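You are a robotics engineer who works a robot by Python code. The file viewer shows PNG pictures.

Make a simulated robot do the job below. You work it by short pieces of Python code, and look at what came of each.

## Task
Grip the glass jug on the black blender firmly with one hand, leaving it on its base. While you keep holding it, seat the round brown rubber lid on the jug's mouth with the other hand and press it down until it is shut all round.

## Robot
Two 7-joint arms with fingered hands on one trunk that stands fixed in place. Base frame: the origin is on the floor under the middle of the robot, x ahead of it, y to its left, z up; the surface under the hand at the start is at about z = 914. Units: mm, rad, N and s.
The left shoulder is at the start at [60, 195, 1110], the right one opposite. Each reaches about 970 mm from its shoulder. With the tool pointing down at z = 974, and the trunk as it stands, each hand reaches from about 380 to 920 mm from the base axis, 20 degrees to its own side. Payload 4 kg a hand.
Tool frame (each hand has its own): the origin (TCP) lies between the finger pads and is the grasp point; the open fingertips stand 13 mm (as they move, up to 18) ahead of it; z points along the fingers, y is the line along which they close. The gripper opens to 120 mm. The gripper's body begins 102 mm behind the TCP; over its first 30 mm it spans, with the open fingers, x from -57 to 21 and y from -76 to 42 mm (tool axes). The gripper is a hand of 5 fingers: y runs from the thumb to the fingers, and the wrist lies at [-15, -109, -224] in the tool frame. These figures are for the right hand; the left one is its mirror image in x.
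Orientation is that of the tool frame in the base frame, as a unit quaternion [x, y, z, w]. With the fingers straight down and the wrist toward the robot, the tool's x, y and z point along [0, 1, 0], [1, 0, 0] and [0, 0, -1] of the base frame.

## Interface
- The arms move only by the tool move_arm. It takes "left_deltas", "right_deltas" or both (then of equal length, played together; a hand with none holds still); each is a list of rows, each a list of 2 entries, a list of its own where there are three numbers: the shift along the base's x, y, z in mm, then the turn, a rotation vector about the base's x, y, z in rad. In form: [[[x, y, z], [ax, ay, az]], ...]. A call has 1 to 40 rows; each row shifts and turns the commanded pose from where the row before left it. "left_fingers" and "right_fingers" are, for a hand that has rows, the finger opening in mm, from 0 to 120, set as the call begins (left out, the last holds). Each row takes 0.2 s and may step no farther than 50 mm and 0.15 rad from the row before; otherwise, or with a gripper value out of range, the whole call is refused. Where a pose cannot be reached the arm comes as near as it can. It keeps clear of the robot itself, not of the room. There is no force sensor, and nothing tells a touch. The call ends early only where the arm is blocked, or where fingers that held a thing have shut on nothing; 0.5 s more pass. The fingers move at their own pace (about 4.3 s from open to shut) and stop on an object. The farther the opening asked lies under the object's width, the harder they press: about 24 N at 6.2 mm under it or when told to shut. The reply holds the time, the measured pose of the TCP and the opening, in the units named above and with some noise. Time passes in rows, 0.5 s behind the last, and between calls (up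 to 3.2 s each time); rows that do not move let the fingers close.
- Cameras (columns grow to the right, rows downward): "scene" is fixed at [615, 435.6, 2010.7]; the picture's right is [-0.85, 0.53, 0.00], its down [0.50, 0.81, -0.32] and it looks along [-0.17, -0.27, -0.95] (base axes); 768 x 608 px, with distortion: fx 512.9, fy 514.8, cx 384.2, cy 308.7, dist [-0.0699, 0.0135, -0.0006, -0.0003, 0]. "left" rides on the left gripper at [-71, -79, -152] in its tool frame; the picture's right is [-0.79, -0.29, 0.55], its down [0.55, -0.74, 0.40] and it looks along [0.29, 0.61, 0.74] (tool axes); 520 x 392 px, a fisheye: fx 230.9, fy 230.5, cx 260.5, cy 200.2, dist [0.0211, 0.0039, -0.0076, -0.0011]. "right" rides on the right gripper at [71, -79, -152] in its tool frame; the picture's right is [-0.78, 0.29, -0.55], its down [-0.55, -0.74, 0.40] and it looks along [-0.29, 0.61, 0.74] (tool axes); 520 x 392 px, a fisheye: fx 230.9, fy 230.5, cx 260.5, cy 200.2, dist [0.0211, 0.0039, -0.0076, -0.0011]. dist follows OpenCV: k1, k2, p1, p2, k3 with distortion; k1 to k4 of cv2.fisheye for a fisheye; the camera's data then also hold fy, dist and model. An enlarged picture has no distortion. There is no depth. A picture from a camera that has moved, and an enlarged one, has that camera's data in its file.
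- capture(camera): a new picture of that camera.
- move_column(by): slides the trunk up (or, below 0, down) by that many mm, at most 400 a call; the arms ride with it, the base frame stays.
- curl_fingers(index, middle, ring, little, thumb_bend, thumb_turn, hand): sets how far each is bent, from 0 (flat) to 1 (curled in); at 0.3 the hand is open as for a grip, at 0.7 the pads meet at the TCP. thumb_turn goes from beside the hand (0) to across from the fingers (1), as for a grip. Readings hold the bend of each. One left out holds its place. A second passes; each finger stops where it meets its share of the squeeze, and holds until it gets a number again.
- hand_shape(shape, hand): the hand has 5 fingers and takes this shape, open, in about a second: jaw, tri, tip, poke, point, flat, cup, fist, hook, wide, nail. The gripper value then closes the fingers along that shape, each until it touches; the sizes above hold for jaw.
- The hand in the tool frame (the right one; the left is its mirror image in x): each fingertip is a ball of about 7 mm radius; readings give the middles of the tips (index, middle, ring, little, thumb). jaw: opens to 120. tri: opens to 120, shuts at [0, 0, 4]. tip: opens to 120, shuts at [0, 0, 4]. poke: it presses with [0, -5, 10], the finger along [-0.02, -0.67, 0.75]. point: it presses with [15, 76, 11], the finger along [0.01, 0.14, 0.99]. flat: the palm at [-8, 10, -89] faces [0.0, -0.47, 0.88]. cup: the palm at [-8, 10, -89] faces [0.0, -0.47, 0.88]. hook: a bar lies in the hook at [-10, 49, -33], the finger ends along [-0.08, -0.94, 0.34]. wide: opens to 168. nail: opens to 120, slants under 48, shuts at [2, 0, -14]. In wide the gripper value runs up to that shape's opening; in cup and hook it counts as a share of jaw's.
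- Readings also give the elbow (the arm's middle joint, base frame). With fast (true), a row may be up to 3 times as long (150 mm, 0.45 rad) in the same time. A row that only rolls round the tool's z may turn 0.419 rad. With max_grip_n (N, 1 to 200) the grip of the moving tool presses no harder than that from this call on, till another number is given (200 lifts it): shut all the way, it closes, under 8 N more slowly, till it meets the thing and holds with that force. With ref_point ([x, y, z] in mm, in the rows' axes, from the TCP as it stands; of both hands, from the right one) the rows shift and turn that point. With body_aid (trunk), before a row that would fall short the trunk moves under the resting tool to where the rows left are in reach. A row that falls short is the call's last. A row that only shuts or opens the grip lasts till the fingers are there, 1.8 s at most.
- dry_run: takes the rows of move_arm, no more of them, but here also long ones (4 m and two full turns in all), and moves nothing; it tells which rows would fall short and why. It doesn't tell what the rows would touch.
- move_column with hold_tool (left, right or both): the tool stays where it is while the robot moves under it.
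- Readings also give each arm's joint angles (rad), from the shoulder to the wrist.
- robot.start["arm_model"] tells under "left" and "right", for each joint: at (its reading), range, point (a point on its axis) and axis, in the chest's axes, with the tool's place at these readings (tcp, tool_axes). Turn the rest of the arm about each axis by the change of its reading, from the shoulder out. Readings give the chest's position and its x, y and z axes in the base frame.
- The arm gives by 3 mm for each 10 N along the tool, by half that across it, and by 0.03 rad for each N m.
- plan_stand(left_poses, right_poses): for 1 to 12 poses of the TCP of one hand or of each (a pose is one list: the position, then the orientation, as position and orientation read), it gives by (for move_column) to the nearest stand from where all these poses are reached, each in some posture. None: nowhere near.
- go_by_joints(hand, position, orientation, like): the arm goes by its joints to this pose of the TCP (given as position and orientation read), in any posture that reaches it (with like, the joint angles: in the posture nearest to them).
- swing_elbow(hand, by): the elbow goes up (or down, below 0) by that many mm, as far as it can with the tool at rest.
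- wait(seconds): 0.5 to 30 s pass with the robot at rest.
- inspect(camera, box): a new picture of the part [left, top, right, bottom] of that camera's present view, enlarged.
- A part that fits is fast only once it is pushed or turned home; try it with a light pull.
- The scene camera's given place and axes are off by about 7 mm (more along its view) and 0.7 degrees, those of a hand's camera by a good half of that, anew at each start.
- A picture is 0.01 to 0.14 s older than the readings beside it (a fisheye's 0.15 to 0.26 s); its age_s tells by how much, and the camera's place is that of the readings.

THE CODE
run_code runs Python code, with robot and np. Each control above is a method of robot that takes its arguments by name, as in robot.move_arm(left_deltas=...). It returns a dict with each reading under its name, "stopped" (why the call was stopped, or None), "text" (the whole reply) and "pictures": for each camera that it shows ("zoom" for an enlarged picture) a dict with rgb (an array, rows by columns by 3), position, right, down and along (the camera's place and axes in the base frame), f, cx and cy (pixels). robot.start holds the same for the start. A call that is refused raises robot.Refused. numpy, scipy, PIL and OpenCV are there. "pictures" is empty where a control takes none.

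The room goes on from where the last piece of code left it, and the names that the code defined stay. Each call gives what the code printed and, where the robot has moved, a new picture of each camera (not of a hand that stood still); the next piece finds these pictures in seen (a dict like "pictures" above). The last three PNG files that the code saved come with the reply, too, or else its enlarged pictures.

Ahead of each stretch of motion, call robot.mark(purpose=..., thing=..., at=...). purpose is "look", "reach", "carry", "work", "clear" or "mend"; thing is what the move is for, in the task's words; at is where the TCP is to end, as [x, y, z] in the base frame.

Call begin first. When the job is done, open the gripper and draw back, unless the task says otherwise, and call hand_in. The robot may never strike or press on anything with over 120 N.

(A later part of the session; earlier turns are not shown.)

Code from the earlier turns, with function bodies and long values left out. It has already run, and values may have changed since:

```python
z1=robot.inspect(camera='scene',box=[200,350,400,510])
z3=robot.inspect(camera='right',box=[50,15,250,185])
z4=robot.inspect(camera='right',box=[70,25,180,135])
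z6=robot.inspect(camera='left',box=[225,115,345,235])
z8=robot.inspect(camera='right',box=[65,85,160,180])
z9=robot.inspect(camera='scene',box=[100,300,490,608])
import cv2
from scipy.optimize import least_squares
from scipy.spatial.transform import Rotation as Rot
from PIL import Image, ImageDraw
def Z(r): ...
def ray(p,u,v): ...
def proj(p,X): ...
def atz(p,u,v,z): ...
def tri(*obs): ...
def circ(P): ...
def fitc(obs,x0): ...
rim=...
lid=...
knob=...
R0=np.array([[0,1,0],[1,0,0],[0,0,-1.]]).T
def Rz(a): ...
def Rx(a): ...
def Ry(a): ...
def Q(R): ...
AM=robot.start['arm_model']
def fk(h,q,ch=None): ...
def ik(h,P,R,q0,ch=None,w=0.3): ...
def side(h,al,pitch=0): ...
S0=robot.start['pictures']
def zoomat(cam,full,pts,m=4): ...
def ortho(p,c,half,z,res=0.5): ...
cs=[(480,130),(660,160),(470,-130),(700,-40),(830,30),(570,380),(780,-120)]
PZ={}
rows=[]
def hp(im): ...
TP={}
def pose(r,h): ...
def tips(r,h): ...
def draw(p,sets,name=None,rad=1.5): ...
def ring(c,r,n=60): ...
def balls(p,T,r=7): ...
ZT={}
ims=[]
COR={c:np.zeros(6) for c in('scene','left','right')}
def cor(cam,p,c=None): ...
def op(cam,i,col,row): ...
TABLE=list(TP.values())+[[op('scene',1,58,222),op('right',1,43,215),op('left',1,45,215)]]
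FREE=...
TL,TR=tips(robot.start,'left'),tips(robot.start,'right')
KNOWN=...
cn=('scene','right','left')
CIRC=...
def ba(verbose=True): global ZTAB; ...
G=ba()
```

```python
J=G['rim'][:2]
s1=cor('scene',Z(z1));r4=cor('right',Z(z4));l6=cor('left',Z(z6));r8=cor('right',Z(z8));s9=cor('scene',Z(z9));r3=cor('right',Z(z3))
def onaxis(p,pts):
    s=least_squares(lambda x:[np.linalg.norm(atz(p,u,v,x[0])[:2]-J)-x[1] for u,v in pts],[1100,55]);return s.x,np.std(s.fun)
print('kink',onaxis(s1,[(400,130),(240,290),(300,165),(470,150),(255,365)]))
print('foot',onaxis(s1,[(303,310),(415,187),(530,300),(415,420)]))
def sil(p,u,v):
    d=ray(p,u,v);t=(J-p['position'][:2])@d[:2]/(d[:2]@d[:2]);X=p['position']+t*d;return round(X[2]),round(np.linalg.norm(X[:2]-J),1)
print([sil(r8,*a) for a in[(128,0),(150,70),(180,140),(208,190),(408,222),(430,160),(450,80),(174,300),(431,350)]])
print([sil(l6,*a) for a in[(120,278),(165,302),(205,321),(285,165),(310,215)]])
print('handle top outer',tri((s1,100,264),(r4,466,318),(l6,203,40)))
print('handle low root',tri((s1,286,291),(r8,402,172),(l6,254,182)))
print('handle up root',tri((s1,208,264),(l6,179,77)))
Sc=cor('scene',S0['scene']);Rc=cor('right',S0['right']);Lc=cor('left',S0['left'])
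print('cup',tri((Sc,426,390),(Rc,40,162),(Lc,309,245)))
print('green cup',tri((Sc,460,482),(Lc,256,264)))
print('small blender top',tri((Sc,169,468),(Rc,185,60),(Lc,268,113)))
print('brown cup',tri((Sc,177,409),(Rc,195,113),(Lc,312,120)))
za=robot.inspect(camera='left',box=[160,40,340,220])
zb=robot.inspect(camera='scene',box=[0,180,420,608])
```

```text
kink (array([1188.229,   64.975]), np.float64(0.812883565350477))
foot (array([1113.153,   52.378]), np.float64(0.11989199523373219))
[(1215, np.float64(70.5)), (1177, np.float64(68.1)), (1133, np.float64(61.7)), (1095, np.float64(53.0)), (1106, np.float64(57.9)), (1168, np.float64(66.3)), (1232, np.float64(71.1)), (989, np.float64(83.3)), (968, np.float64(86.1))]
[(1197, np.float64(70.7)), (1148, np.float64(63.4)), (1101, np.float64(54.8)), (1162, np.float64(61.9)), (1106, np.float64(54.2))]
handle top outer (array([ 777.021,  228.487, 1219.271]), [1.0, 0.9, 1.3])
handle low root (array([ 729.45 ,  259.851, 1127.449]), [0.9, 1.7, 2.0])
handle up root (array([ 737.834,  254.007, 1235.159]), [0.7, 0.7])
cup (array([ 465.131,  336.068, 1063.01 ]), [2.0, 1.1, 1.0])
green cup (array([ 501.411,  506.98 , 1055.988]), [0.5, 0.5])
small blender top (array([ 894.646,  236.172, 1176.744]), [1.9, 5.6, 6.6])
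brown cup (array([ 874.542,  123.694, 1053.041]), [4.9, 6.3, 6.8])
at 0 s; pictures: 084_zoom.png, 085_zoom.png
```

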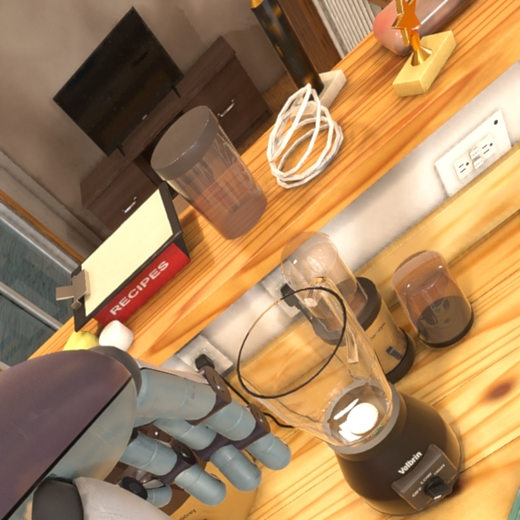

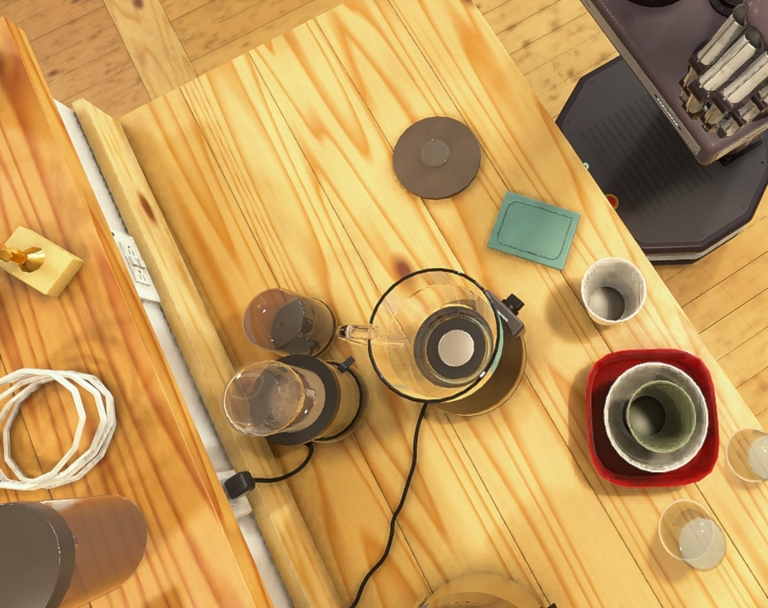

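```python
PR,RR=pose(robot.start,'right');PL,RL=pose(robot.start,'left')
sr=cor('scene',ZT['right'])
def inplane(p,u,v,P,R,x):
    d=R.T@ray(p,u,v);o=R.T@(p['position']-P);return o+d*(x-o[0])/d[0]
for n,u,v,x in(('tip',653,217,0),('ip face',637,186,9),('mcp',565,85,0),('base',510,0,0),('i tip',223,459,6),('dip',220,432,15),('pip',222,347,19),('knuckle',283,135,13)):
    print(n,inplane(sr,u,v,PR,RR,x))
for n,u,v,x in(('tip',224,337,0),('ip',241,326,0),('mcp',290,296,0),('mid',325,258,0),('base',365,222,0)):
    print('cam',n,inplane(Rc,u,v,PR,RR,x))
def path(P0,R0_,P1,R1,n):
    rv=Rot.from_matrix(R1@R0_.T).as_rotvec()
    return [(P0+(P1-P0)*t,Rot.from_rotvec(rv*t).as_matrix()@R0_) for t in np.linspace(0,1,n+1)[1:]]
def rows(P,R,W):
    o=[]
    for p,r in W:
        o.append([(p-P).tolist(),Rot.from_matrix(r@R.T).as_rotvec().tolist()]);P,R=p,r
    return o
for al in(20,30,40):
    Rh=side('right',al);Ph=np.r_[J,1170]
    W=path(PR,RR,Ph-Rh[:,2]*110,Rh,20)+path(Ph-Rh[:,2]*110,Rh,Ph,Rh,5)
    q=np.array(robot.start['right_joint angles'])
    for k,(p,r) in enumerate(W):
        q,e=ik('right',p,r,q)
        if k in(9,19,24): print(al,k,q,round(e,1),fk('right',q)[2][[3,4,5]].round().tolist(),fk('right',q)[3][5])
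    d=robot.dry_run(right_deltas=rows(PR,RR,W));print(d)
```

```text
tip [  0.    -66.993   3.749]
ip face [  9.    -57.726 -21.062]
mcp [  0.    -43.977 -54.388]
base [  0.    -31.385 -87.062]
i tip [ 6.    67.797  4.877]
dip [ 15.     69.22  -16.322]
pip [ 19.     64.251 -48.318]
knuckle [ 13.     35.675 -94.311]
cam tip [  0.    -66.601   5.125]
cam ip [  0.    -57.222 -12.507]
cam mcp [  0.    -39.363 -52.354]
cam mid [  0.    -21.847 -72.431]
cam base [  0.     -9.624 -95.203]
20 9 [-0.448  0.068  0.537  2.24  -1.597  0.978  2.655] 0.0 [[102.0, -275.0, 1453.0], [162.0, -172.0, 1440.0], [280.0, 43.0, 1400.0]] [-0.367 -0.264 -0.892]
20 19 [-0.237  1.479  1.24   1.573 -2.812  1.957  2.952] 108.8 [[394.0, -91.0, 1170.0], [408.0, 27.0, 1177.0], [372.0, 264.0, 1245.0]] [-0.161 -0.018 -0.987]
20 24 [-0.47   1.575  1.161  1.    -2.812  1.76   2.952] 85.9 [[359.0, -10.0, 1160.0], [410.0, 97.0, 1167.0], [452.0, 334.0, 1232.0]] [-0.147  0.023 -0.989]
{'stopped': None, 'text': 'right hand would fall short: row 16, 17, 18, 19, 20 (row 16: joint 6, 7 at its end (1 is at the shoulder); short by 18.0 mm and 0.087 rad; another posture of the arm reaches the last pose; with body_aid the robot looks for a place from which the rows are in reach)\nright fingertips at the last pose, as now bent (base frame): [[712.0, 232.0, 1178.0], [712.0, 232.0, 1161.0], [708.0, 229.0, 1144.0], [691.0, 222.0, 1129.0], [664.0, 357.0, 1172.0]]', 'right hand would fall short': 'row 16, 17, 18, 19, 20 (row 16: joint 6, 7 at its end (1 is at the shoulder); short by 18.0 mm and 0.087 rad; another posture of the arm reaches the last pose; with body_aid the robot looks for a place from which the rows are in reach)', 'right fingertips at the last pose, as now bent (base frame)': [[712.0, 232.0, 1178.0], [712.0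, 232.0, 1161.0], [708.0, 229.0, 1144.0], [691.0, 222.0, 1129.0], [664.0, 357.0, 1172.0]], 'pictures': {}}
30 9 [-0.396  0.007  0.508  2.254 -1.58   0.802  2.583] 0.0 [[86.0, -286.0, 1451.0], [154.0, -189.0, 1441.0], [294.0, 14.0, 1406.0]] [-0.389 -0.209 -0.897]
30 19 [-0.089  1.468  1.313  1.806 -2.812  1.957  2.952] 93.3 [[407.0, -140.0, 1158.0], [410.0, -22.0, 1171.0], [353.0, 208.0, 1249.0]] [-0.192  0.005 -0.981]
30 24 [-0.277  1.514  1.213  1.303 -2.812  1.666  2.952] 84.4 [[390.0, -74.0, 1162.0], [430.0, 38.0, 1170.0], [448.0, 276.0, 1239.0]] [-0.18   0.026 -0.983]
{'stopped': None, 'text': 'right hand would fall short: row 18, 19, 20 (row 18: joint 5, 7 at its end (1 is at the shoulder); short by 16.0 mm and 0.07 rad; another posture of the arm reaches the last pose; with body_aid the robot looks for a place from which the rows are in reach)\nright fingertips at the last pose, as now bent (base frame): [[723.0, 237.0, 1178.0], [723.0, 237.0, 1161.0], [719.0, 234.0, 1144.0], [704.0, 224.0, 1129.0], [653.0, 352.0, 1172.0]]', 'right hand would fall short': 'row 18, 19, 20 (row 18: joint 5, 7 at its end (1 is at the shoulder); short by 16.0 mm and 0.07 rad; another posture of the arm reaches the last pose; with body_aid the robot looks for a place from which the rows are in reach)', 'right fingertips at the last pose, as now bent (base frame)': [[723.0, 237.0, 1178.0], [723.0, 237.0, 1161.0], [719.0, 234.0, 1144.0], [704.0, 224.0, 1129.0], [653.0, 352.0, 1172.0]], 'pictures': {}}
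40 9 [-0.352 -0.032  0.472  2.251 -1.538  0.637  2.483] 0.0 [[75.0, -293.0, 1450.0], [152.0, -203.0, 1442.0], [311.0, -14.0, 1411.0]] [-0.427 -0.131 -0.895]
40 19 [ 0.079  1.443  1.348  1.947 -2.812  1.77   2.952] 84.2 [[412.0, -199.0, 1148.0], [419.0, -80.0, 1162.0], [368.0, 149.0, 1246.0]] [-0.209  0.028 -0.977]
40 24 [-0.135  1.481  1.244  1.472 -2.812  1.509  2.952] 79.0 [[404.0, -123.0, 1157.0], [442.0, -10.0, 1166.0], [455.0, 228.0, 1238.0]] [-0.2    0.036 -0.979]
{'stopped': None, 'text': 'right hand would fall short: row 18, 19, 20 (row 18: joint 5, 7 at its end (1 is at the shoulder); short by 11.0 mm and 0.052 rad; another posture of the arm reaches the last pose; with body_aid the robot looks for a place from which the rows are in reach)\nright fingertips at the last pose, as now bent (base frame): [[731.0, 244.0, 1178.0], [731.0, 244.0, 1161.0], [727.0, 240.0, 1144.0], [714.0, 227.0, 1129.0], [642.0, 345.0, 1172.0]]', 'right hand would fall short': 'row 18, 19, 20 (row 18: joint 5, 7 at its end (1 is at the shoulder); short by 11.0 mm and 0.052 rad; another posture of the arm reaches the last pose; with body_aid the robot looks for a place from which the rows are in reach)', 'right fingertips at the last pose, as now bent (base frame)': [[731.0, 244.0, 1178.0], [731.0, 244.0, 1161.0], [727.0, 240.0, 1144.0], [714.0, 227.0, 1129.0], [642.0, 345.0, 1172.0]], 'pictures': {}}
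at 0 s; pictures: scene
```

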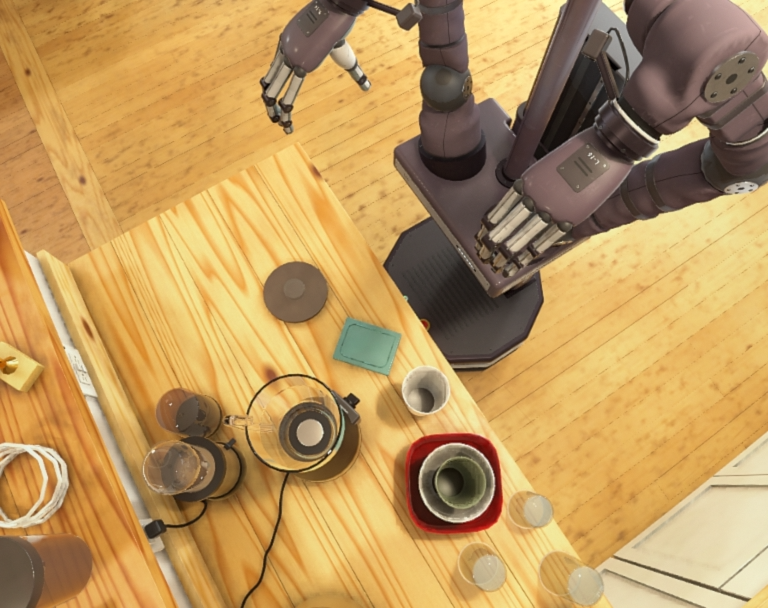

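```python
rng=np.random.default_rng(0)
def sols(h,P,R,n=40):
    rg=np.array(AM[h]['range']);o=[]
    for i in range(n):
        q,e=ik(h,P,R,rng.uniform(rg[:,0],rg[:,1]),w=.05)
        if e<.5:o.append(q)
    return o
for al in(25,35):
    Rh=side('right',al);Ph=np.r_[J,1170]
    for q in sorted(sols('right',Ph,Rh,50),key=lambda q:(np.sign(q[5]),q[2])):
        print(al,q,fk('right',q)[2][[3,4,5]].round().tolist(),fk('right',q)[3][5])
```

```text
0.819]
25 [ 1.73  -1.416  2.074  1.088  2.216 -0.755  0.286] [[148.0, 114.0, 1261.0], [234.0, 196.0, 1264.0], [435.0, 297.0, 1155.0]] [0.059 0.276 0.959]
25 [ 1.73  -1.416  2.074  1.088  2.216 -0.755  0.286] [[148.0, 114.0, 1261.0], [234.0, 196.0, 1264.0], [435.0, 297.0, 1155.0]] [0.059 0.276 0.959]
25 [ 1.73  -1.416  2.074  1.088  2.216 -0.755  0.286] [[148.0, 114.0, 1261.0], [234.0, 196.0, 1264.0], [435.0, 297.0, 1155.0]] [0.059 0.276 0.959]
25 [ 1.747 -1.394  2.125  1.081  2.155 -0.781  0.306] [[153.0, 110.0, 1266.0], [238.0, 193.0, 1268.0], [435.0, 297.0, 1155.0]] [0.063 0.295 0.953]
25 [-1.471  1.434 -0.985  1.465 -1.305  0.696 -2.331] [[126.0, 122.0, 1255.0], [222.0, 185.0, 1222.0], [435.0, 297.0, 1155.0]] [-0.151 -0.709 -0.689]
25 [-1.023  1.129 -0.245  1.461 -1.901  1.221 -2.352] [[242.0, 29.0, 1317.0], [311.0, 113.0, 1270.0], [435.0, 297.0, 1155.0]] [-0.148 -0.695 -0.704]
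25 [-0.964  1.121 -0.158  1.457 -1.955  1.272 -2.372] [[255.0, 19.0, 1315.0], [322.0, 106.0, 1268.0], [435.0, 297.0, 1155.0]] [-0.145 -0.68  -0.718]
25 [-0.923  1.119 -0.099  1.453 -1.992  1.306 -2.388] [[264.0, 12.0, 1313.0], [329.0, 101.0, 1267.0], [435.0, 297.0, 1155.0]] [-0.142 -0.669 -0.729]
25 [-0.836  1.124  0.028  1.446 -2.072  1.377 -2.425] [[283.0, -2.0, 1307.0], [343.0, 91.0, 1261.0], [435.0, 297.0, 1155.0]] [-0.137 -0.643 -0.754]
25 [-0.267  1.923  1.538  1.178  2.771  1.684  2.952] [[369.0, -36.0, 1038.0], [415.0, 73.0, 1046.0], [435.0, 297.0, 1155.0]] [ 0.039  0.184 -0.982]
25 [-0.272  1.946  1.575  1.171  2.734  1.673  2.931] [[366.0, -33.0, 1032.0], [413.0, 76.0, 1042.0], [435.0, 297.0, 1155.0]] [ 0.043  0.204 -0.978]
25 [-0.289  2.009  1.68   1.152  2.631  1.638  2.876] [[357.0, -25.0, 1017.0], [406.0, 83.0, 1029.0], [435.0, 297.0, 1155.0]] [ 0.055  0.257 -0.965]
25 [-0.289  2.009  1.68   1.152  2.631  1.638  2.876] [[357.0, -25.0, 1017.0], [406.0, 83.0, 1029.0], [435.0, 297.0, 1155.0]] [ 0.055  0.257 -0.965]
25 [ 1.682 -1.416  2.181  1.466 -1.335  0.715 -2.323] [[130.0, 119.0, 1260.0], [225.0, 183.0, 1226.0], [435.0, 297.0, 1155.0]] [-0.152 -0.714 -0.683]
25 [ 1.682 -1.416  2.181  1.466 -1.335  0.715 -2.323] [[130.0, 119.0, 1260.0], [225.0, 183.0, 1226.0], [435.0, 297.0, 1155.0]] [-0.152 -0.714 -0.683]
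25 [ 1.689 -1.405  2.195  1.466 -1.352  0.727 -2.318] [[132.0, 117.0, 1263.0], [226.0, 181.0, 1228.0], [435.0, 297.0, 1155.0]] [-0.152 -0.717 -0.68 ]
25 [ 1.718 -1.365  2.253  1.469 -1.416  0.773 -2.305] [[140.0, 110.0, 1273.0], [233.0, 175.0, 1236.0], [435.0, 297.0, 1155.0]] [-0.154 -0.726 -0.67 ]
35 [-1.597  2.009 -1.771  1.632 -1.564 -0.215 -1.502] [[89.0, 158.0, 1087.0], [201.0, 194.0, 1108.0], [438.0, 253.0, 1155.0]] [-0.035 -0.997  0.068]
35 [-1.604  1.973 -1.734  1.632 -1.601 -0.178 -1.5  ] [[86.0, 159.0, 1098.0], [199.0, 194.0, 1117.0], [438.0, 253.0, 1155.0]] [-0.035 -0.997  0.071]
35 [-1.606  1.775 -1.637  1.559 -2.441 -0.106 -0.848] [[86.0, 155.0, 1164.0], [197.0, 196.0, 1179.0], [438.0, 253.0, 1155.0]] [-0.026 -0.75   0.661]
35 [-1.553  1.594 -1.455  1.33   2.674 -0.285  0.126] [[104.0, 140.0, 1219.0], [205.0, 202.0, 1228.0], [438.0, 253.0, 1155.0]] [0.004 0.125 0.992]
35 [-1.523  1.516 -1.329  1.281  2.379 -0.37   0.319] [[114.0, 131.0, 1240.0], [212.0, 199.0, 1244.0], [438.0, 253.0, 1155.0]] [0.011 0.313 0.95 ]
35 [-1.41   1.325 -0.975  1.227  1.862 -0.599  0.544] [[146.0, 100.0, 1287.0], [236.0, 178.0, 1281.0], [438.0, 253.0, 1155.0]] [0.018 0.518 0.855]
35 [-1.392  1.302 -0.929  1.225  1.811 -0.628  0.556] [[151.0, 96.0, 1292.0], [240.0, 174.0, 1285.0], [438.0, 253.0, 1155.0]] [0.018 0.528 0.849]
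35 [-1.361  1.269 -0.855  1.222  1.736 -0.673  0.57 ] [[159.0, 88.0, 1300.0], [247.0, 169.0, 1291.0], [438.0, 253.0, 1155.0]] [0.019 0.539 0.842]
35 [-1.001  1.074 -0.16   1.231  1.209 -1.049  0.524] [[242.0, 15.0, 1331.0], [313.0, 110.0, 1316.0], [438.0, 253.0, 1155.0]] [0.018 0.5   0.866]
35 [-0.746  1.066  0.269  1.257  0.943 -1.242  0.417] [[293.0, -27.0, 1319.0], [354.0, 74.0, 1306.0], [438.0, 253.0, 1155.0]] [0.014 0.405 0.914]
35 [-0.742  1.066  0.275  1.257  0.939 -1.244  0.415] [[293.0, -28.0, 1319.0], [354.0, 74.0, 1306.0], [438.0, 253.0, 1155.0]] [0.014 0.403 0.915]
35 [-0.722  1.07   0.308  1.26   0.918 -1.258  0.404] [[297.0, -31.0, 1317.0], [358.0, 71.0, 1305.0], [438.0, 253.0, 1155.0]] [0.014 0.393 0.919]
35 [-0.72   1.07   0.311  1.26   0.916 -1.259  0.403] [[298.0, -31.0, 1317.0], [358.0, 71.0, 1305.0], [438.0, 253.0, 1155.0]] [0.014 0.392 0.92 ]
35 [-0.643  1.088  0.442  1.27   0.833 -1.313  0.359] [[313.0, -44.0, 1308.0], [370.0, 61.0, 1298.0], [438.0, 253.0, 1155.0]] [0.012 0.352 0.936]
35 [-0.562  1.116  0.58   1.283  0.742 -1.368  0.307] [[329.0, -56.0, 1295.0], [382.0, 50.0, 1288.0], [438.0, 253.0, 1155.0]] [0.011 0.302 0.953]
35 [-0.499  1.146  0.691  1.295  0.666 -1.411  0.26 ] [[341.0, -66.0, 1284.0], [392.0, 42.0, 1279.0], [438.0, 253.0, 1155.0]] [0.009 0.257 0.966]
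35 [-0.354  1.252  0.962  1.331  0.462 -1.506  0.122] [[370.0, -87.0, 1245.0], [414.0, 24.0, 1249.0], [438.0, 253.0, 1155.0]] [0.004 0.121 0.993]
35 [-0.256  1.369  1.173  1.365  0.28  -1.567 -0.013] [[388.0, -99.0, 1205.0], [429.0, 12.0, 1217.0], [438.0, 253.0, 1155.0]] [-0.    -0.013  1.   ]
35 [-0.238  1.398  1.216  1.374  0.24  -1.578 -0.044] [[391.0, -101.0, 1195.0], [431.0, 10.0, 1209.0], [438.0, 253.0, 1155.0]] [-0.002 -0.044  0.999]
35 [-0.123  1.723  1.618  1.458 -0.169 -1.608 -0.38 ] [[401.0, -101.0, 1089.0], [438.0, 6.0, 1126.0], [438.0, 253.0, 1155.0]] [-0.013 -0.371  0.929]
35 [-0.119  1.751  1.649  1.465 -0.202 -1.604 -0.408] [[400.0, -100.0, 1081.0], [437.0, 7.0, 1119.0], [438.0, 253.0, 1155.0]] [-0.014 -0.397  0.918]
35 [ 1.669 -1.416  1.989  1.244  2.085 -0.485  0.468] [[129.0, 117.0, 1265.0], [223.0, 190.0, 1264.0], [438.0, 253.0, 1155.0]] [0.016 0.451 0.892]
35 [ 1.669 -1.416  1.989  1.244  2.084 -0.486  0.468] [[129.0, 117.0, 1266.0], [223.0, 190.0, 1264.0], [438.0, 253.0, 1155.0]] [0.016 0.451 0.892]
35 [ 1.672 -1.41   1.999  1.243  2.07  -0.492  0.474] [[130.0, 116.0, 1267.0], [224.0, 189.0, 1265.0], [438.0, 253.0, 1155.0]] [0.016 0.457 0.89 ]
35 [ 1.691 -1.38   2.056  1.236  1.994 -0.529  0.503] [[135.0, 111.0, 1274.0], [228.0, 186.0, 1270.0], [438.0, 253.0, 1155.0]] [0.017 0.482 0.876]
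35 [ 1.696 -1.373  2.07   1.235  1.976 -0.538  0.51 ] [[136.0, 109.0, 1276.0], [229.0, 185.0, 1272.0], [438.0, 253.0, 1155.0]] [0.017 0.487 0.873]
35 [ 1.698 -1.369  2.077  1.234  1.968 -0.542  0.513] [[137.0, 109.0, 1277.0], [229.0, 184.0, 1272.0], [438.0, 253.0, 1155.0]] [0.017 0.49  0.872]
35 [-1.602  1.895 -1.5    1.526 -0.511  0.125 -2.656] [[87.0, 159.0, 1117.0], [197.0, 205.0, 1112.0], [438.0, 254.0, 1155.0]] [-0.016 -0.467 -0.884]
35 [-1.414  1.266 -0.921  1.624 -1.847  0.646 -1.972] [[143.0, 91.0, 1304.0], [242.0, 144.0, 1263.0], [438.0, 254.0, 1155.0]] [-0.032 -0.92  -0.391]
35 [-1.226  1.115 -0.619  1.615 -1.985  0.876 -2.085] [[192.0, 47.0, 1334.0], [279.0, 112.0, 1284.0], [438.0, 254.0, 1155.0]] [-0.03  -0.87  -0.492]
35 [-0.658  1.052  0.179  1.573 -2.344  1.317 -2.4  ] [[313.0, -52.0, 1314.0], [370.0, 40.0, 1264.0], [438.0, 254.0, 1155.0]] [-0.024 -0.675 -0.738]
35 [-0.282  1.308  0.777  1.504 -2.745  1.559 -2.757] [[386.0, -102.0, 1214.0], [426.0, 6.0, 1185.0], [438.0, 254.0, 1155.0]] [-0.013 -0.375 -0.927]
35 [-0.131  1.905  1.504  1.356  2.812  1.554  2.924] [[384.0, -78.0, 1027.0], [426.0, 33.0, 1040.0], [438.0, 254.0, 1155.0]] [ 0.008  0.216 -0.976]
35 [-0.142  1.969  1.587  1.341  2.735  1.528  2.866] [[377.0, -70.0, 1011.0], [420.0, 40.0, 1027.0], [438.0, 254.0, 1155.0]] [ 0.01   0.272 -0.962]
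35 [-0.152  2.009  1.642  1.332  2.685  1.509  2.83 ] [[371.0, -64.0, 1001.0], [416.0, 46.0, 1020.0], [438.0, 254.0, 1155.0]] [ 0.011  0.307 -0.952]
35 [-0.152  2.009  1.642  1.332  2.685  1.509  2.83 ] [[371.0, -64.0, 1001.0], [416.0, 46.0, 1020.0], [438.0, 254.0, 1155.0]] [ 0.011  0.307 -0.952]
35 [ 1.625 -1.416  2.016  1.629 -1.741  0.46  -1.897] [[113.0, 120.0, 1266.0], [219.0, 165.0, 1235.0], [438.0, 254.0, 1155.0]] [-0.033 -0.947 -0.321]
at 0 s; pictures: none, as the robot has not moved
```

```python
from scipy.interpolate import CubicSpline
from scipy.spatial.transform import Slerp
def smooth(pts,Ra,Rb,vmax=42):
    pts=np.array(pts,float);s=np.r_[0,np.cumsum(np.linalg.norm(np.diff(pts,axis=0),axis=1))]
    c=CubicSpline(s,pts,bc_type='natural');u=np.linspace(0,s[-1],400);X=c(u);L=np.r_[0,np.cumsum(np.linalg.norm(np.diff(X,axis=0),axis=1))]
    rv=Rot.from_matrix(Rb@Ra.T).as_rotvec()
    for n in range(2,60):
        w=np.minimum(1,np.minimum(np.arange(n)+1,n-np.arange(n))/3.);w/=w.sum()
        if w.max()*L[-1]<=vmax and w.max()*np.linalg.norm(rv)<=.13:break
    return [(c(np.interp(t*L[-1],L,u)),Rot.from_rotvec(rv*t).as_matrix()@Ra) for t in np.cumsum(w)]
def skel(h,q):
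    P,R,pts,ax=fk(h,q);sx=1 if h=='right' else -1
    w5=pts[4]+ax[4]*((pts[5]-pts[4])@ax[4])
    T=lambda v:P+R@(np.array(v,float)*[sx,1,1])
    segs=[(pts[1],pts[3],55),(pts[3],pts[4],55),(pts[4],w5,45),(w5,pts[5],50),(pts[5],T([-15,-40,-135]),42),(T([-15,-40,-135]),T([-15,35,-95]),40),(T([-15,60,-60]),T([-15,68,0]),35),(T([0,-20,-100]),T([0,-68,2]),15),(T([71,-79,-152]),T([0,-80,-185]),22)]
    return [(np.linspace(a,b,12),r) for a,b,r in segs]
def clear(ql,qr):
    return min((np.linalg.norm(A[:,None]-B[None],axis=2).min()-ra-rb,i,j) for i,(A,ra) in enumerate(skel('left',ql)) for j,(B,rb) in enumerate(skel('right',qr)))
Rl=Rz(-20)@R0;LID=np.array([569.5,-21,925.])
qr0=np.array(robot.start['right_joint angles']);q=np.array(robot.start['left_joint angles'])
W1=smooth([PL,[500,105,1180],[569,-22,1000]],RL,Rl)
W2=smooth([[569,-22,1000],[569,-22,944]],Rl,Rl,15)
Rj=Rz(-10)@R0
W3=smooth([[569,-22,944],[570,-15,1000],[590,110,1230],[630,200,1325],[683,293,1320]],Rl,Rj)
for p,r in W1+W2+W3:
    q,e=ik('left',p,r,q);print(p.round(),round(e,1),q.round(2),fk('left',q)[2][3].round(),np.round(clear(q,qr0)))
print(robot.dry_run(left_deltas=rows(PL,RL,(W1+W2+W3)[1::2]))['text'])
Rh=side('right',30);Pp=np.r_[J,1172]-Rh[:,2]*100
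qp,e=ik('right',Pp,Rh,np.array([-0.35,1.25,0.96,1.6,0.46,-1.7,0.12]));print(qp,e)
for t in np.linspace(0,1,11):
    qq=qr0+(qp-qr0)*t;P,R,pts,_=fk('right',qq);print(P.round(),R[:,2],pts[5].round(),np.round(clear(q,qq)),'thumb',(P+R@[0,-92,-10]).round())
```

```text
[ 316.  271. 1451.] 0.0 [-0.4  -0.41  0.25  1.51 -0.52  1.63  0.38] [ -43.  342. 1416.] [160.   8.   3.]
[ 332.  259. 1432.] 0.0 [-0.4  -0.42  0.24  1.59 -0.51  1.56  0.39] [ -44.  342. 1415.] [149.   8.   3.]
[ 354.  242. 1402.] 0.0 [-0.4  -0.41  0.22  1.69 -0.5   1.46  0.41] [ -41.  342. 1416.] [126.   8.   8.]
[ 377.  225. 1373.] 0.0 [-0.4  -0.39  0.21  1.77 -0.5   1.35  0.43] [ -35.  341. 1419.] [108.   8.   8.]
[ 399.  208. 1343.] 0.0 [-0.39 -0.36  0.2   1.85 -0.5   1.25  0.45] [ -26.  338. 1423.] [99.  8.  8.]
[ 420.  190. 1313.] 0.0 [-0.39 -0.32  0.19  1.92 -0.52  1.14  0.47] [ -14.  334. 1427.] [86.  3.  8.]
[ 440.  171. 1283.] 0.0 [-0.38 -0.28  0.19  1.98 -0.54  1.04  0.5 ] [   1.  329. 1433.] [79.  3.  8.]
[ 460.  152. 1253.] 0.0 [-0.37 -0.22  0.19  2.03 -0.57  0.94  0.54] [  19.  323. 1438.] [82.  3.  8.]
[ 478.  133. 1222.] 0.0 [-0.36 -0.16  0.19  2.07 -0.61  0.84  0.58] [  40.  316. 1443.] [95.  3.  8.]
[ 495.  112. 1191.] 0.0 [-0.35 -0.09  0.19  2.11 -0.67  0.75  0.64] [  63.  308. 1446.] [96.  3.  7.]
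[ 510.   91. 1159.] 0.0 [-0.35 -0.01  0.19  2.14 -0.76  0.66  0.72] [  89.  299. 1448.] [90.  3.  7.]
[ 523.   69. 1128.] 0.0 [-0.35  0.07  0.18  2.17 -0.86  0.58  0.82] [ 116.  288. 1448.] [93.  3.  7.]
[ 536.   47. 1096.] 0.0 [-0.37  0.16  0.15  2.19 -1.    0.51  0.95] [ 144.  276. 1445.] [101.   3.   6.]
[ 547.   24. 1064.] 0.0 [-0.4   0.25  0.1   2.19 -1.16  0.44  1.09] [ 173.  260. 1440.] [99.  3.  6.]
[ 558.    1. 1032.] 0.0 [-0.42  0.35  0.05  2.18 -1.34  0.38  1.26] [ 201.  242. 1432.] [106.   3.   6.]
[ 565.  -14. 1011.] 0.0 [-0.43  0.41  0.02  2.17 -1.47  0.34  1.37] [ 220.  230. 1425.] [114.   3.   6.]
[ 569.  -22. 1000.] 0.0 [-0.44  0.45  0.01  2.16 -1.54  0.33  1.44] [ 229.  224. 1421.] [120.   3.   6.]
[569. -22. 995.] 0.0 [-0.43  0.46  0.    2.16 -1.58  0.32  1.47] [ 231.  223. 1419.] [124.   3.   6.]
[569. -22. 986.] 0.0 [-0.42  0.47 -0.    2.17 -1.66  0.31  1.54] [ 237.  223. 1416.] [132.   3.   6.]
[569. -22. 972.] 0.0 [-0.39  0.49  0.01  2.17 -1.79  0.3   1.65] [ 246.  224. 1411.] [144.   3.   6.]
[569. -22. 958.] 0.0 [-0.34  0.52  0.03  2.18 -1.91  0.31  1.74] [ 256.  227. 1404.] [157.   3.   6.]
[569. -22. 949.] 0.0 [-0.31  0.54  0.04  2.18 -1.98  0.32  1.8 ] [ 263.  229. 1399.] [166.   3.   6.]
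[569. -22. 944.] 0.0 [-0.3   0.55  0.05  2.18 -2.01  0.32  1.82] [ 266.  230. 1397.] [170.   3.   6.]
[569. -21. 957.] 0.0 [-0.33  0.52  0.04  2.18 -1.91  0.32  1.75] [ 256.  228. 1404.] [158.   3.   6.]
[570. -18. 984.] 0.0 [-0.36  0.47  0.05  2.17 -1.69  0.33  1.56] [ 240.  230. 1414.] [135.   3.   6.]
[ 570.   -9. 1024.] 0.0 [-0.34  0.4   0.14  2.14 -1.4   0.4   1.3 ] [ 220.  243. 1423.] [105.   3.   6.]
[ 572.    5. 1062.] 0.0 [-0.3   0.34  0.23  2.1  -1.18  0.48  1.09] [ 202.  255. 1430.] [84.  3.  6.]
[ 573.   23. 1099.] 0.0 [-0.26  0.28  0.28  2.04 -1.02  0.55  0.92] [ 185.  266. 1434.] [75.  3.  6.]
[ 576.   43. 1133.] 0.0 [-0.22  0.23  0.32  1.98 -0.88  0.63  0.78] [ 170.  274. 1438.] [68.  3.  6.]
[ 579.   66. 1167.] 0.0 [-0.19  0.19  0.35  1.9  -0.77  0.7   0.65] [ 159.  281. 1440.] [65.  3.  6.]
[ 584.   89. 1200.] 0.0 [-0.17  0.17  0.36  1.81 -0.69  0.78  0.54] [ 151.  285. 1441.] [66.  8.  6.]
[ 591.  112. 1233.] 0.0 [-0.14  0.16  0.37  1.71 -0.63  0.87  0.44] [ 149.  287. 1441.] [79.  8.  6.]
[ 599.  135. 1266.] 0.0 [-0.13  0.17  0.37  1.58 -0.58  0.96  0.36] [ 153.  288. 1440.] [101.   8.   6.]
[ 609.  160. 1296.] 0.0 [-0.11  0.2   0.38  1.44 -0.56  1.05  0.29] [ 163.  287. 1437.] [121.   2.   8.]
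[ 624.  189. 1320.] 0.0 [-0.08  0.25  0.38  1.29 -0.54  1.14  0.21] [ 179.  287. 1431.] [142.   2.   8.]
[ 643.  223. 1330.] 0.0 [-0.04  0.31  0.38  1.14 -0.53  1.2   0.13] [ 200.  287. 1423.] [170.   2.   8.]
[ 663.  258. 1327.] 0.0 [ 0.    0.38  0.38  1.01 -0.52  1.23  0.05] [ 222.  290. 1411.] [198.   2.   8.]
[ 676.  282. 1323.] 0.0 [ 0.03  0.43  0.39  0.92 -0.52  1.25  0.  ] [ 238.  292. 1401.] [214.   1.   8.]
[ 683.  293. 1320.] 0.0 [ 0.04  0.46  0.39  0.87 -0.52  1.27 -0.02] [ 247.  292. 1395.] [219.   1.   8.]
every row is in reach
left fingertips at the last pose, as now bent (base frame): [[740.0, 263.0, 1319.0], [743.0, 280.0, 1319.0], [747.0, 296.0, 1324.0], [751.0, 311.0, 1342.0], [609.0, 293.0, 1322.0]]
[-0.326  1.138  0.988  1.655  0.564 -1.812  0.222] 0.004357606049321436
[ 409.  -56. 1402.] [ 0.001  0.    -1.   ] [ 300.  -71. 1625.] [219.   1.   8.] thumb [ 317.  -56. 1412.]
[ 435.   62. 1374.] [-0.012  0.195 -0.981] [ 338.  -26. 1586.] [153.   8.   6.] thumb [ 347.   34. 1380.]
[ 440.  171. 1358.] [-0.074  0.417 -0.906] [ 369.   16. 1540.] [72.  2.  5.] thumb [ 361.  124. 1355.]
[ 437.  262. 1358.] [-0.155  0.632 -0.76 ] [ 392.   55. 1490.] [19.  2.  5.] thumb [ 364.  207. 1341.]
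[ 438.  328. 1369.] [-0.208  0.812 -0.545] [ 407.   91. 1437.] [6. 2. 5.] thumb [ 367.  277. 1338.]
[ 454.  368. 1381.] [-0.19   0.938 -0.29 ] [ 414.  122. 1384.] [16.  1.  8.] thumb [ 380.  330. 1342.]
[ 487.  383. 1383.] [-0.074  0.996 -0.044] [ 413.  150. 1331.] [23.  1.  8.] thumb [ 406.  365. 1343.]
[ 530.  373. 1363.] [0.136 0.981 0.138] [ 405.  174. 1281.] [-2.  7.  6.] thumb [ 444.  380. 1330.]
[ 572.  344. 1318.] [0.402 0.891 0.212] [ 391.  195. 1234.] [-38.   7.   6.] thumb [ 488.  376. 1297.]
[ 598.  299. 1250.] [0.667 0.728 0.16 ] [ 372.  211. 1193.] [49.  7.  6.] thumb [ 524.  355. 1243.]
[ 597.  243. 1172.] [0.866 0.5   0.   ] [ 349.  225. 1157.] [80.  0.  3.] thumb [ 542.  317. 1172.]
at 0 s; pictures: scene
```

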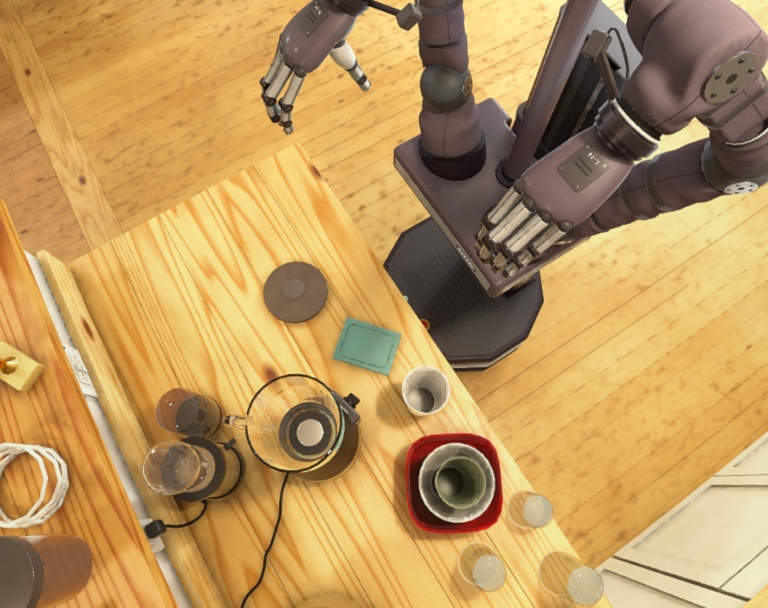

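```python
qlg=np.array([-0.3,0.55,0.05,2.18,-2.01,0.32,1.82]);ql0=np.array(robot.start['left_joint angles'])
for P_,al in(([640,-200,1200],25),([620,-160,1220],30),([620,-160,1260],30),([650,-150,1220],35)):
    R_=side('right',al)
    for seed in([0.3,0.8,1.2,2.1,0.3,-1.0,0.3],[0.,0.6,0.8,2.1,0.5,-1.0,0.5],[0.8,1.4,1.4,2.1,0.,-1.0,0.]):
        qp,e=ik('right',np.array(P_,float),R_,np.array(seed))
        T=np.array([fk('right',qr0+(qp-qr0)*t)[0] for t in np.linspace(0,1,21)]);d=(T[-1]-T[0]);d/=np.linalg.norm(d)
        print(P_,al,qp.round(2),round(e,1),'elbow',fk('right',qp)[2][3].round(),'dev',np.linalg.norm(np.cross(T-T[0],d),axis=1).max().round(),'len',np.linalg.norm(np.diff(T,axis=0),axis=1).sum().round(),'mid',T[10].round(),'clr',round(min(clear(ql0,qr0+(qp-qr0)*t)[0] for t in np.linspace(0,1,11))),round(clear(qlg,qp)[0]))
```

```text
[640, -200, 1200] 25 [ 0.76  0.26  1.08  2.28  0.52 -1.1   0.67] 0.0 elbow [ 162. -358. 1407.] dev 208.0 len 587.0 mid [ 545.   91. 1287.] clr 165 105
[640, -200, 1200] 25 [ 0.32  0.19  0.59  2.28  0.52 -1.06  0.8 ] 0.0 elbow [ 158. -321. 1426.] dev 198.0 len 569.0 mid [ 546.   80. 1294.] clr 165 101
[640, -200, 1200] 25 [ 1.18  1.04  1.78  2.3   0.41 -1.34 -0.12] 0.0 elbow [ 209. -505. 1195.] dev 302.0 len 756.0 mid [ 522.  174. 1219.] clr 155 107
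[620, -160, 1220] 30 [ 0.68  0.16  1.05  2.31  0.56 -1.01  0.73] 0.0 elbow [ 138. -332. 1427.] dev 197.0 len 536.0 mid [ 521.   97. 1297.] clr 165 104
[620, -160, 1220] 30 [ 0.26  0.11  0.61  2.31  0.55 -0.99  0.8 ] 0.0 elbow [ 134. -311. 1437.] dev 191.0 len 525.0 mid [ 522.   91. 1300.] clr 165 103
[620, -160, 1220] 30 [ 1.15  0.96  1.82  2.32  0.5  -1.31 -0.08] 0.0 elbow [ 208. -495. 1225.] dev 295.0 len 717.0 mid [ 501.  183. 1232.] clr 153 104
[620, -160, 1260] 30 [ 0.59  0.03  0.96  2.25  0.65 -0.87  0.72] 0.0 elbow [ 104. -308. 1443.] dev 181.0 len 505.0 mid [ 511.   87. 1323.] clr 165 127
[620, -160, 1260] 30 [ 0.23  0.02  0.59  2.25  0.65 -0.87  0.73] 0.0 elbow [ 103. -304. 1444.] dev 179.0 len 502.0 mid [ 511.   85. 1324.] clr 165 126
[620, -160, 1260] 30 [ 1.14  0.99  1.94  2.26  0.59 -1.31 -0.21] 0.0 elbow [ 212. -496. 1217.] dev 303.0 len 751.0 mid [ 487.  202. 1259.] clr 144 132
[650, -150, 1220] 35 [ 0.77  0.26  1.12  2.23  0.46 -0.93  0.68] 0.0 elbow [ 161. -357. 1408.] dev 194.0 len 535.0 mid [ 535.   94. 1287.] clr 165 106
[650, -150, 1220] 35 [ 0.31  0.18  0.62  2.24  0.43 -0.91  0.83] 0.0 elbow [ 155. -318. 1428.] dev 182.0 len 515.0 mid [ 538.   82. 1295.] clr 165 99
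[650, -150, 1220] 35 [ 1.13  1.01  1.79  2.23  0.48 -1.15 -0.15] 0.0 elbow [ 219. -496. 1206.] dev 291.0 len 712.0 mid [ 508.  179. 1225.] clr 155 106
at 0 s; pictures: none, as the robot has not moved
```

```python
Rr=side('right',30);Pr=np.array([620,-170,1230.])
qp,e=ik('right',Pr,Rr,np.array([0.3,0.3,0.8,2.2,0.5,-1.0,0.6]))
Rh=side('right',30);Ph=np.r_[J,1172];Pp=Ph-Rh[:,2]*100
tail=path(Pr,Rr,Pp,Rh,8)+path(Pp,Rh,Ph,Rh,2)
def proj_q(h,P,qg):
    s=least_squares(lambda q:np.r_[fk(h,q)[0]-P,5*(q-qg)*np.array([1,1,1,1,2,3,2])],qg);return s.x
WA=[]
for t in np.linspace(0,1,21)[1:]:
    qq=proj_q('right',PR+(Pr-PR)*t,qr0+(qp-qr0)*t);P,R,pts,_=fk('right',qq);WA.append((P,R));print(qq.round(2),R[:,2],pts[5].round())
print([round(np.linalg.norm(r[1]),2) for r in rows(PR,RR,WA)])
print(robot.dry_run(right_deltas=rows(PR,RR,WA+tail))['text'])
for yaw in(20,40,60):
  for pit in(70,100):
    Rm=Rz(yaw)@R0@Rx(-pit);Pm=PR+(Pr-PR)*.7
    W=path(PR,RR,Pm,Rm,12)+path(Pm,Rm,Pr,Rr,12)
    print(yaw,pit,robot.dry_run(right_deltas=rows(PR,RR,W+tail))['text'][:170])
print('direct',robot.dry_run(right_deltas=rows(PR,RR,path(PR,RR,Pr,Rr,20)+tail))['text'][:200])
```

```text
[-0.42 -0.09  0.49  1.64 -0.63  1.37  0.89] [ 0.016  0.083 -0.996] [ 307.  -95. 1612.]
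[-0.36 -0.14  0.48  1.69 -0.57  1.25  0.88] [ 0.037  0.167 -0.985] [ 313. -118. 1598.]
[-0.3  -0.18  0.47  1.74 -0.51  1.14  0.87] [ 0.062  0.25  -0.966] [ 318. -140. 1581.]
[-0.23 -0.22  0.45  1.8  -0.45  1.02  0.87] [ 0.093  0.329 -0.94 ] [ 321. -160. 1563.]
[-0.17 -0.26  0.44  1.85 -0.39  0.9   0.86] [ 0.128  0.404 -0.906] [ 324. -179. 1544.]
[-0.12 -0.29  0.43  1.91 -0.33  0.78  0.86] [ 0.169  0.474 -0.864] [ 326. -195. 1522.]
[-0.06 -0.32  0.43  1.96 -0.27  0.66  0.85] [ 0.214  0.537 -0.816] [ 328. -210. 1500.]
[-0.01 -0.34  0.42  2.02 -0.2   0.54  0.85] [ 0.263  0.593 -0.761] [ 329. -222. 1476.]
[ 0.04 -0.35  0.42  2.08 -0.14  0.42  0.84] [ 0.315  0.64  -0.701] [ 329. -231. 1452.]
[ 0.09 -0.35  0.43  2.13 -0.08  0.29  0.84] [ 0.37   0.678 -0.636] [ 330. -238. 1427.]
[ 0.13 -0.35  0.44  2.18 -0.01  0.17  0.83] [ 0.426  0.705 -0.568] [ 330. -242. 1402.]
[ 0.17 -0.34  0.45  2.22  0.05  0.04  0.83] [ 0.482  0.721 -0.498] [ 332. -244. 1377.]
[ 0.21 -0.32  0.47  2.26  0.12 -0.08  0.83] [ 0.538  0.726 -0.427] [ 333. -244. 1352.]
[ 0.25 -0.29  0.5   2.29  0.18 -0.21  0.82] [ 0.593  0.722 -0.358] [ 336. -241. 1329.]
[ 0.28 -0.25  0.53  2.32  0.25 -0.33  0.82] [ 0.645  0.707 -0.29 ] [ 339. -236. 1306.]
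[ 0.31 -0.2   0.57  2.33  0.31 -0.46  0.82] [ 0.695  0.683 -0.225] [ 344. -230. 1285.]
[ 0.34 -0.14  0.61  2.34  0.37 -0.58  0.81] [ 0.742  0.65  -0.163] [ 349. -222. 1265.]
[ 0.37 -0.07  0.65  2.34  0.43 -0.7   0.81] [ 0.786  0.609 -0.104] [ 356. -212. 1247.]
[ 0.39  0.    0.69  2.33  0.49 -0.83  0.8 ] [ 0.828  0.559 -0.05 ] [ 363. -201. 1230.]
[ 0.4   0.08  0.73  2.31  0.55 -0.95  0.8 ] [ 0.866  0.5   -0.   ] [ 372. -188. 1215.]
[np.float64(0.09), np.float64(0.09), np.float64(0.09), np.float64(0.09), np.float64(0.09), np.float64(0.09), np.float64(0.1), np.float64(0.1), np.float64(0.1), np.float64(0.1), np.float64(0.1), np.float64(0.1), np.float64(0.1), np.float64(0.1), np.float64(0.09), np.float64(0.09), np.float64(0.09), np.float64(0.09), np.float64(0.1), np.float64(0.1)]
every row is in reach
right fingertips at the last pose, as now bent (base frame): [[722.0, 237.0, 1180.0], [722.0, 237.0, 1163.0], [719.0, 233.0, 1146.0], [704.0, 223.0, 1131.0], [653.0, 351.0, 1174.0]]
20 70 every row is in reach
right fingertips at the last pose, as now bent (base frame): [[722.0, 238.0, 1179.0], [722.0, 238.0, 1162.0], [718.0, 234.0, 1145.0], [703.0, 225.0,
20 100 right hand would fall short: row 10, 11, 12, 26, 27, 28, 29, 30, 31, 32, 33, 34 (row 10: joint 4 at its end (1 is at the shoulder); short by 16.0 mm and 0.14 rad; another
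40 70 every row is in reach
right fingertips at the last pose, as now bent (base frame): [[722.0, 238.0, 1179.0], [722.0, 238.0, 1162.0], [718.0, 234.0, 1145.0], [703.0, 225.0,
40 100 right hand would fall short: row 26, 27, 28, 29, 30, 31, 32, 33, 34 (row 26: joint 1 at its end (1 is at the shoulder); short by 22.0 mm and 0.0 rad; another posture of t
60 70 right hand would fall short: row 27, 28, 29, 30, 31, 32, 33, 34 (row 27: the arm would meet the robot's body; short by 4.0 mm and 0.0 rad; another posture of the arm reac
60 100 every row is in reach
right fingertips at the last pose, as now bent (base frame): [[722.0, 238.0, 1179.0], [722.0, 238.0, 1162.0], [718.0, 235.0, 1145.0], [703.0, 225.0,
direct every row is in reach
right fingertips at the last pose, as now bent (base frame): [[722.0, 237.0, 1180.0], [722.0, 237.0, 1163.0], [719.0, 233.0, 1146.0], [704.0, 224.0, 1131.0], [653.0, 351.0, 1174.
at 0 s; pictures: scene
```

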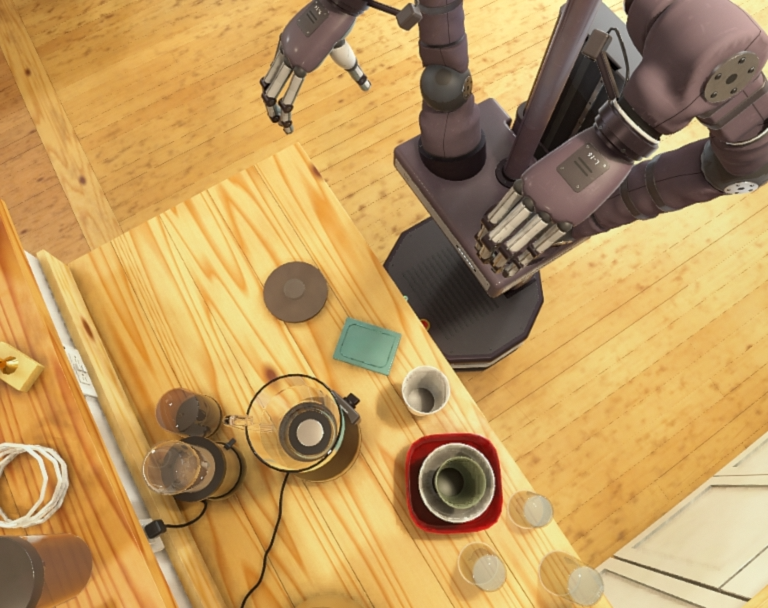

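```python
def ease(n):
    w=np.minimum(1,np.minimum(np.arange(n)+1,n-np.arange(n))/3.);return np.cumsum(w/w.sum())
def smoothn(pts,Ra,Rb,n):
    pts=np.array(pts,float);s=np.r_[0,np.cumsum(np.linalg.norm(np.diff(pts,axis=0),axis=1))]
    c=CubicSpline(s,pts,bc_type='natural');u=np.linspace(0,s[-1],400);X=c(u);L=np.r_[0,np.cumsum(np.linalg.norm(np.diff(X,axis=0),axis=1))]
    rv=Rot.from_matrix(Rb@Ra.T).as_rotvec()
    return [(c(np.interp(t*L[-1],L,u)),Rot.from_rotvec(rv*t).as_matrix()@Ra) for t in ease(n)]
CMD={'left':(PL,RL),'right':(PR,RR)}
def go(left=None,right=None,**kw):
    global last
    a={}
    for h,W in(('left',left),('right',right)):
        if W: a[h+'_deltas']=rows(*CMD[h],W)
    last=robot.move_arm(**a,**kw)
    for h,W in(('left',left),('right',right)):
        if W: CMD[h]=W[-1]
    print(last['text'])
    for h in CMD:
        P,R=pose(last,h);print(h,'err',P-CMD[h][0],np.degrees(Rot.from_matrix(R@CMD[h][1].T).as_rotvec()))
    return last
n=20
WL=smoothn([PL,[500,105,1180],[569,-22,995]],RL,Rl,n)
QR=[proj_q('right',PR+(Pr-PR)*t,qr0+(qp-qr0)*t) for t in ease(n)]
WR=[fk('right',qq)[:2] for qq in QR];WR[-1]=(Pr,Rr)
q=ql0.copy();cl=[]
for (p,r),qq in zip(WL,QR):
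    q,e=ik('left',p,r,q);cl.append(round(clear(q,qq)[0]))
print(cl)
t=robot.dry_run(left_deltas=rows(PL,RL,WL),right_deltas=rows(PR,RR,WR))['text'];print(t)
t2=robot.dry_run(right_deltas=rows(PR,RR,WR+tail))['text'];print(t2)
if t.startswith('every') and t2.startswith('every') and min(cl)>50:
    robot.mark(purpose='reach',thing='round brown rubber lid',at=[569,-22,944])
    robot.hand_shape(shape='tri',hand='left')
    m1=go(WL,WR,left_fingers=72)
```

```text
[169, 176, 179, 181, 184, 187, 190, 192, 188, 170, 153, 136, 121, 108, 99, 95, 96, 100, 96, 90]
every row is in reach
left fingertips at the last pose, as now bent (base frame): [[629.0, -52.0, 991.0], [635.0, -36.0, 991.0], [642.0, -20.0, 996.0], [648.0, -6.0, 1014.0], [505.0, 0.0, 994.0]]
right fingertips at the last pose, as now bent (base frame): [[659.0, -226.0, 1237.0], [659.0, -226.0, 1220.0], [655.0, -229.0, 1203.0], [640.0, -239.0, 1188.0], [590.0, -111.0, 1231.0]]
every row is in reach
right fingertips at the last pose, as now bent (base frame): [[723.0, 237.0, 1179.0], [723.0, 237.0, 1162.0], [719.0, 234.0, 1145.0], [704.0, 224.0, 1130.0], [653.0, 352.0, 1173.0]]
clock: 6.3
left_position: [569.5, -22.9, 996.1]
left_orientation: [0.819, 0.574, 0.0, -0.001]
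left_grip_width: 71.7
left_shape: tri
left_bend: [0.46, 0.46, 0.95, 0.96, 0.46, 0.99]
left_fingertips: [[-9.5, 42.8, 3.7], [7.9, 43.0, 4.6], [24.3, -9.8, -65.7], [37.1, -9.6, -73.3], [0.1, -44.2, 4.5]]
left_joint angles: [-0.393, 0.449, 0.058, 2.166, -1.581, 0.346, 1.468]
left_elbow: [233.1, 232.3, 1416.8]
right_position: [621.2, -169.3, 1230.7]
right_orientation: [0.683, 0.183, 0.684, -0.182]
right_grip_width: 119.8
right_shape: jaw
right_bend: [0.3, 0.3, 0.3, 0.3, 0.3, 0.97]
right_fingertips: [[6.0, 67.5, 5.0], [-10.6, 67.2, 5.7], [-27.8, 68.6, 0.0], [-42.9, 69.4, -18.1], [-0.2, -66.8, 2.0]]
right_joint angles: [0.88, 0.133, 1.239, 2.307, 0.565, -0.974, 0.717]
right_elbow: [124.2, -331.8, 1429.5]
left joints allow a turn about the tool's z of: [0.175, -1.396]
right joints allow a turn about the tool's z of: [0.698, -4.887]
trunk travel left (down, up): [-532.0, 58.0]
chest position: [1.3, -1.6, 1109.8]
chest axes: [[1.0, 0.0, -0.0015], [0.0, 1.0, 0.0004], [0.0015, -0.0004, 1.0]]
left err [ 0.5 -0.9  1.1] [0.094 0.066 0.05 ]
right err [1.2 0.7 0.7] [-0.057 -0.099 -0.101]
at 6 s; pictures: scene, right, left
```

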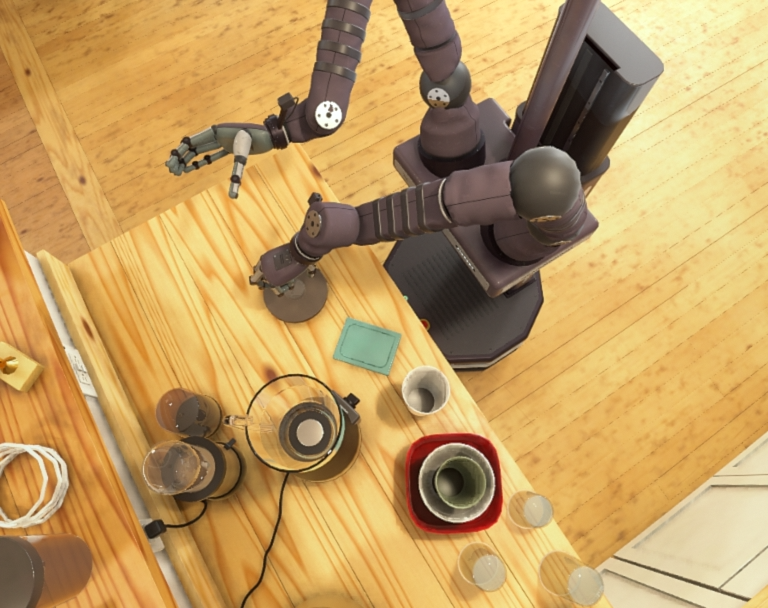

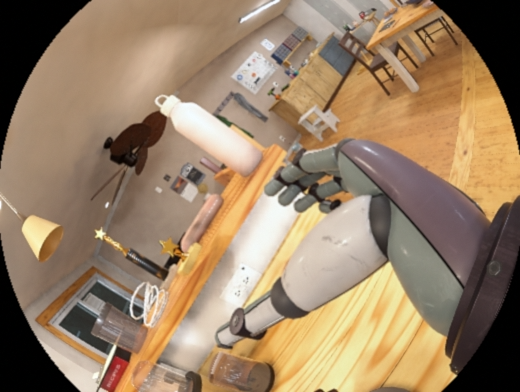

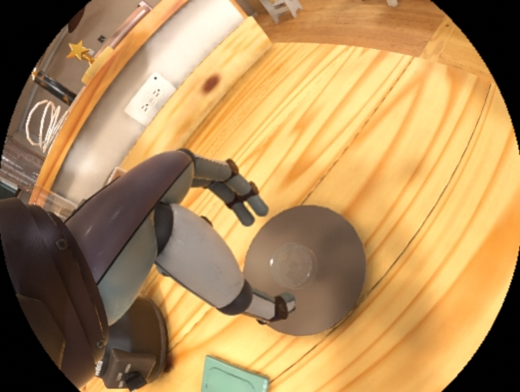

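```python
S1=dict(seen)
a1=Z(robot.inspect(camera='left',box=[232,192,382,342]))
c=cor('left',a1)
draw(c,[(ring(G['lid'],G['lid'][3]),'red'),(ring(G['knob'],G['knob'][3],24),'cyan'),(balls(c,tips(m1,'left')[[0,1,4]]),'lime')],'a.png',1)
a2=Z(robot.inspect(camera='left',box=[258,232,328,302]))
Image.fromarray(a2['rgb']).save('b.png')
a3=Z(robot.inspect(camera='left',box=[240,352,280,392]))
Image.fromarray(a3['rgb']).save('c.png')
```

```text
at 6 s; pictures: a.png, b.png, c.png
```

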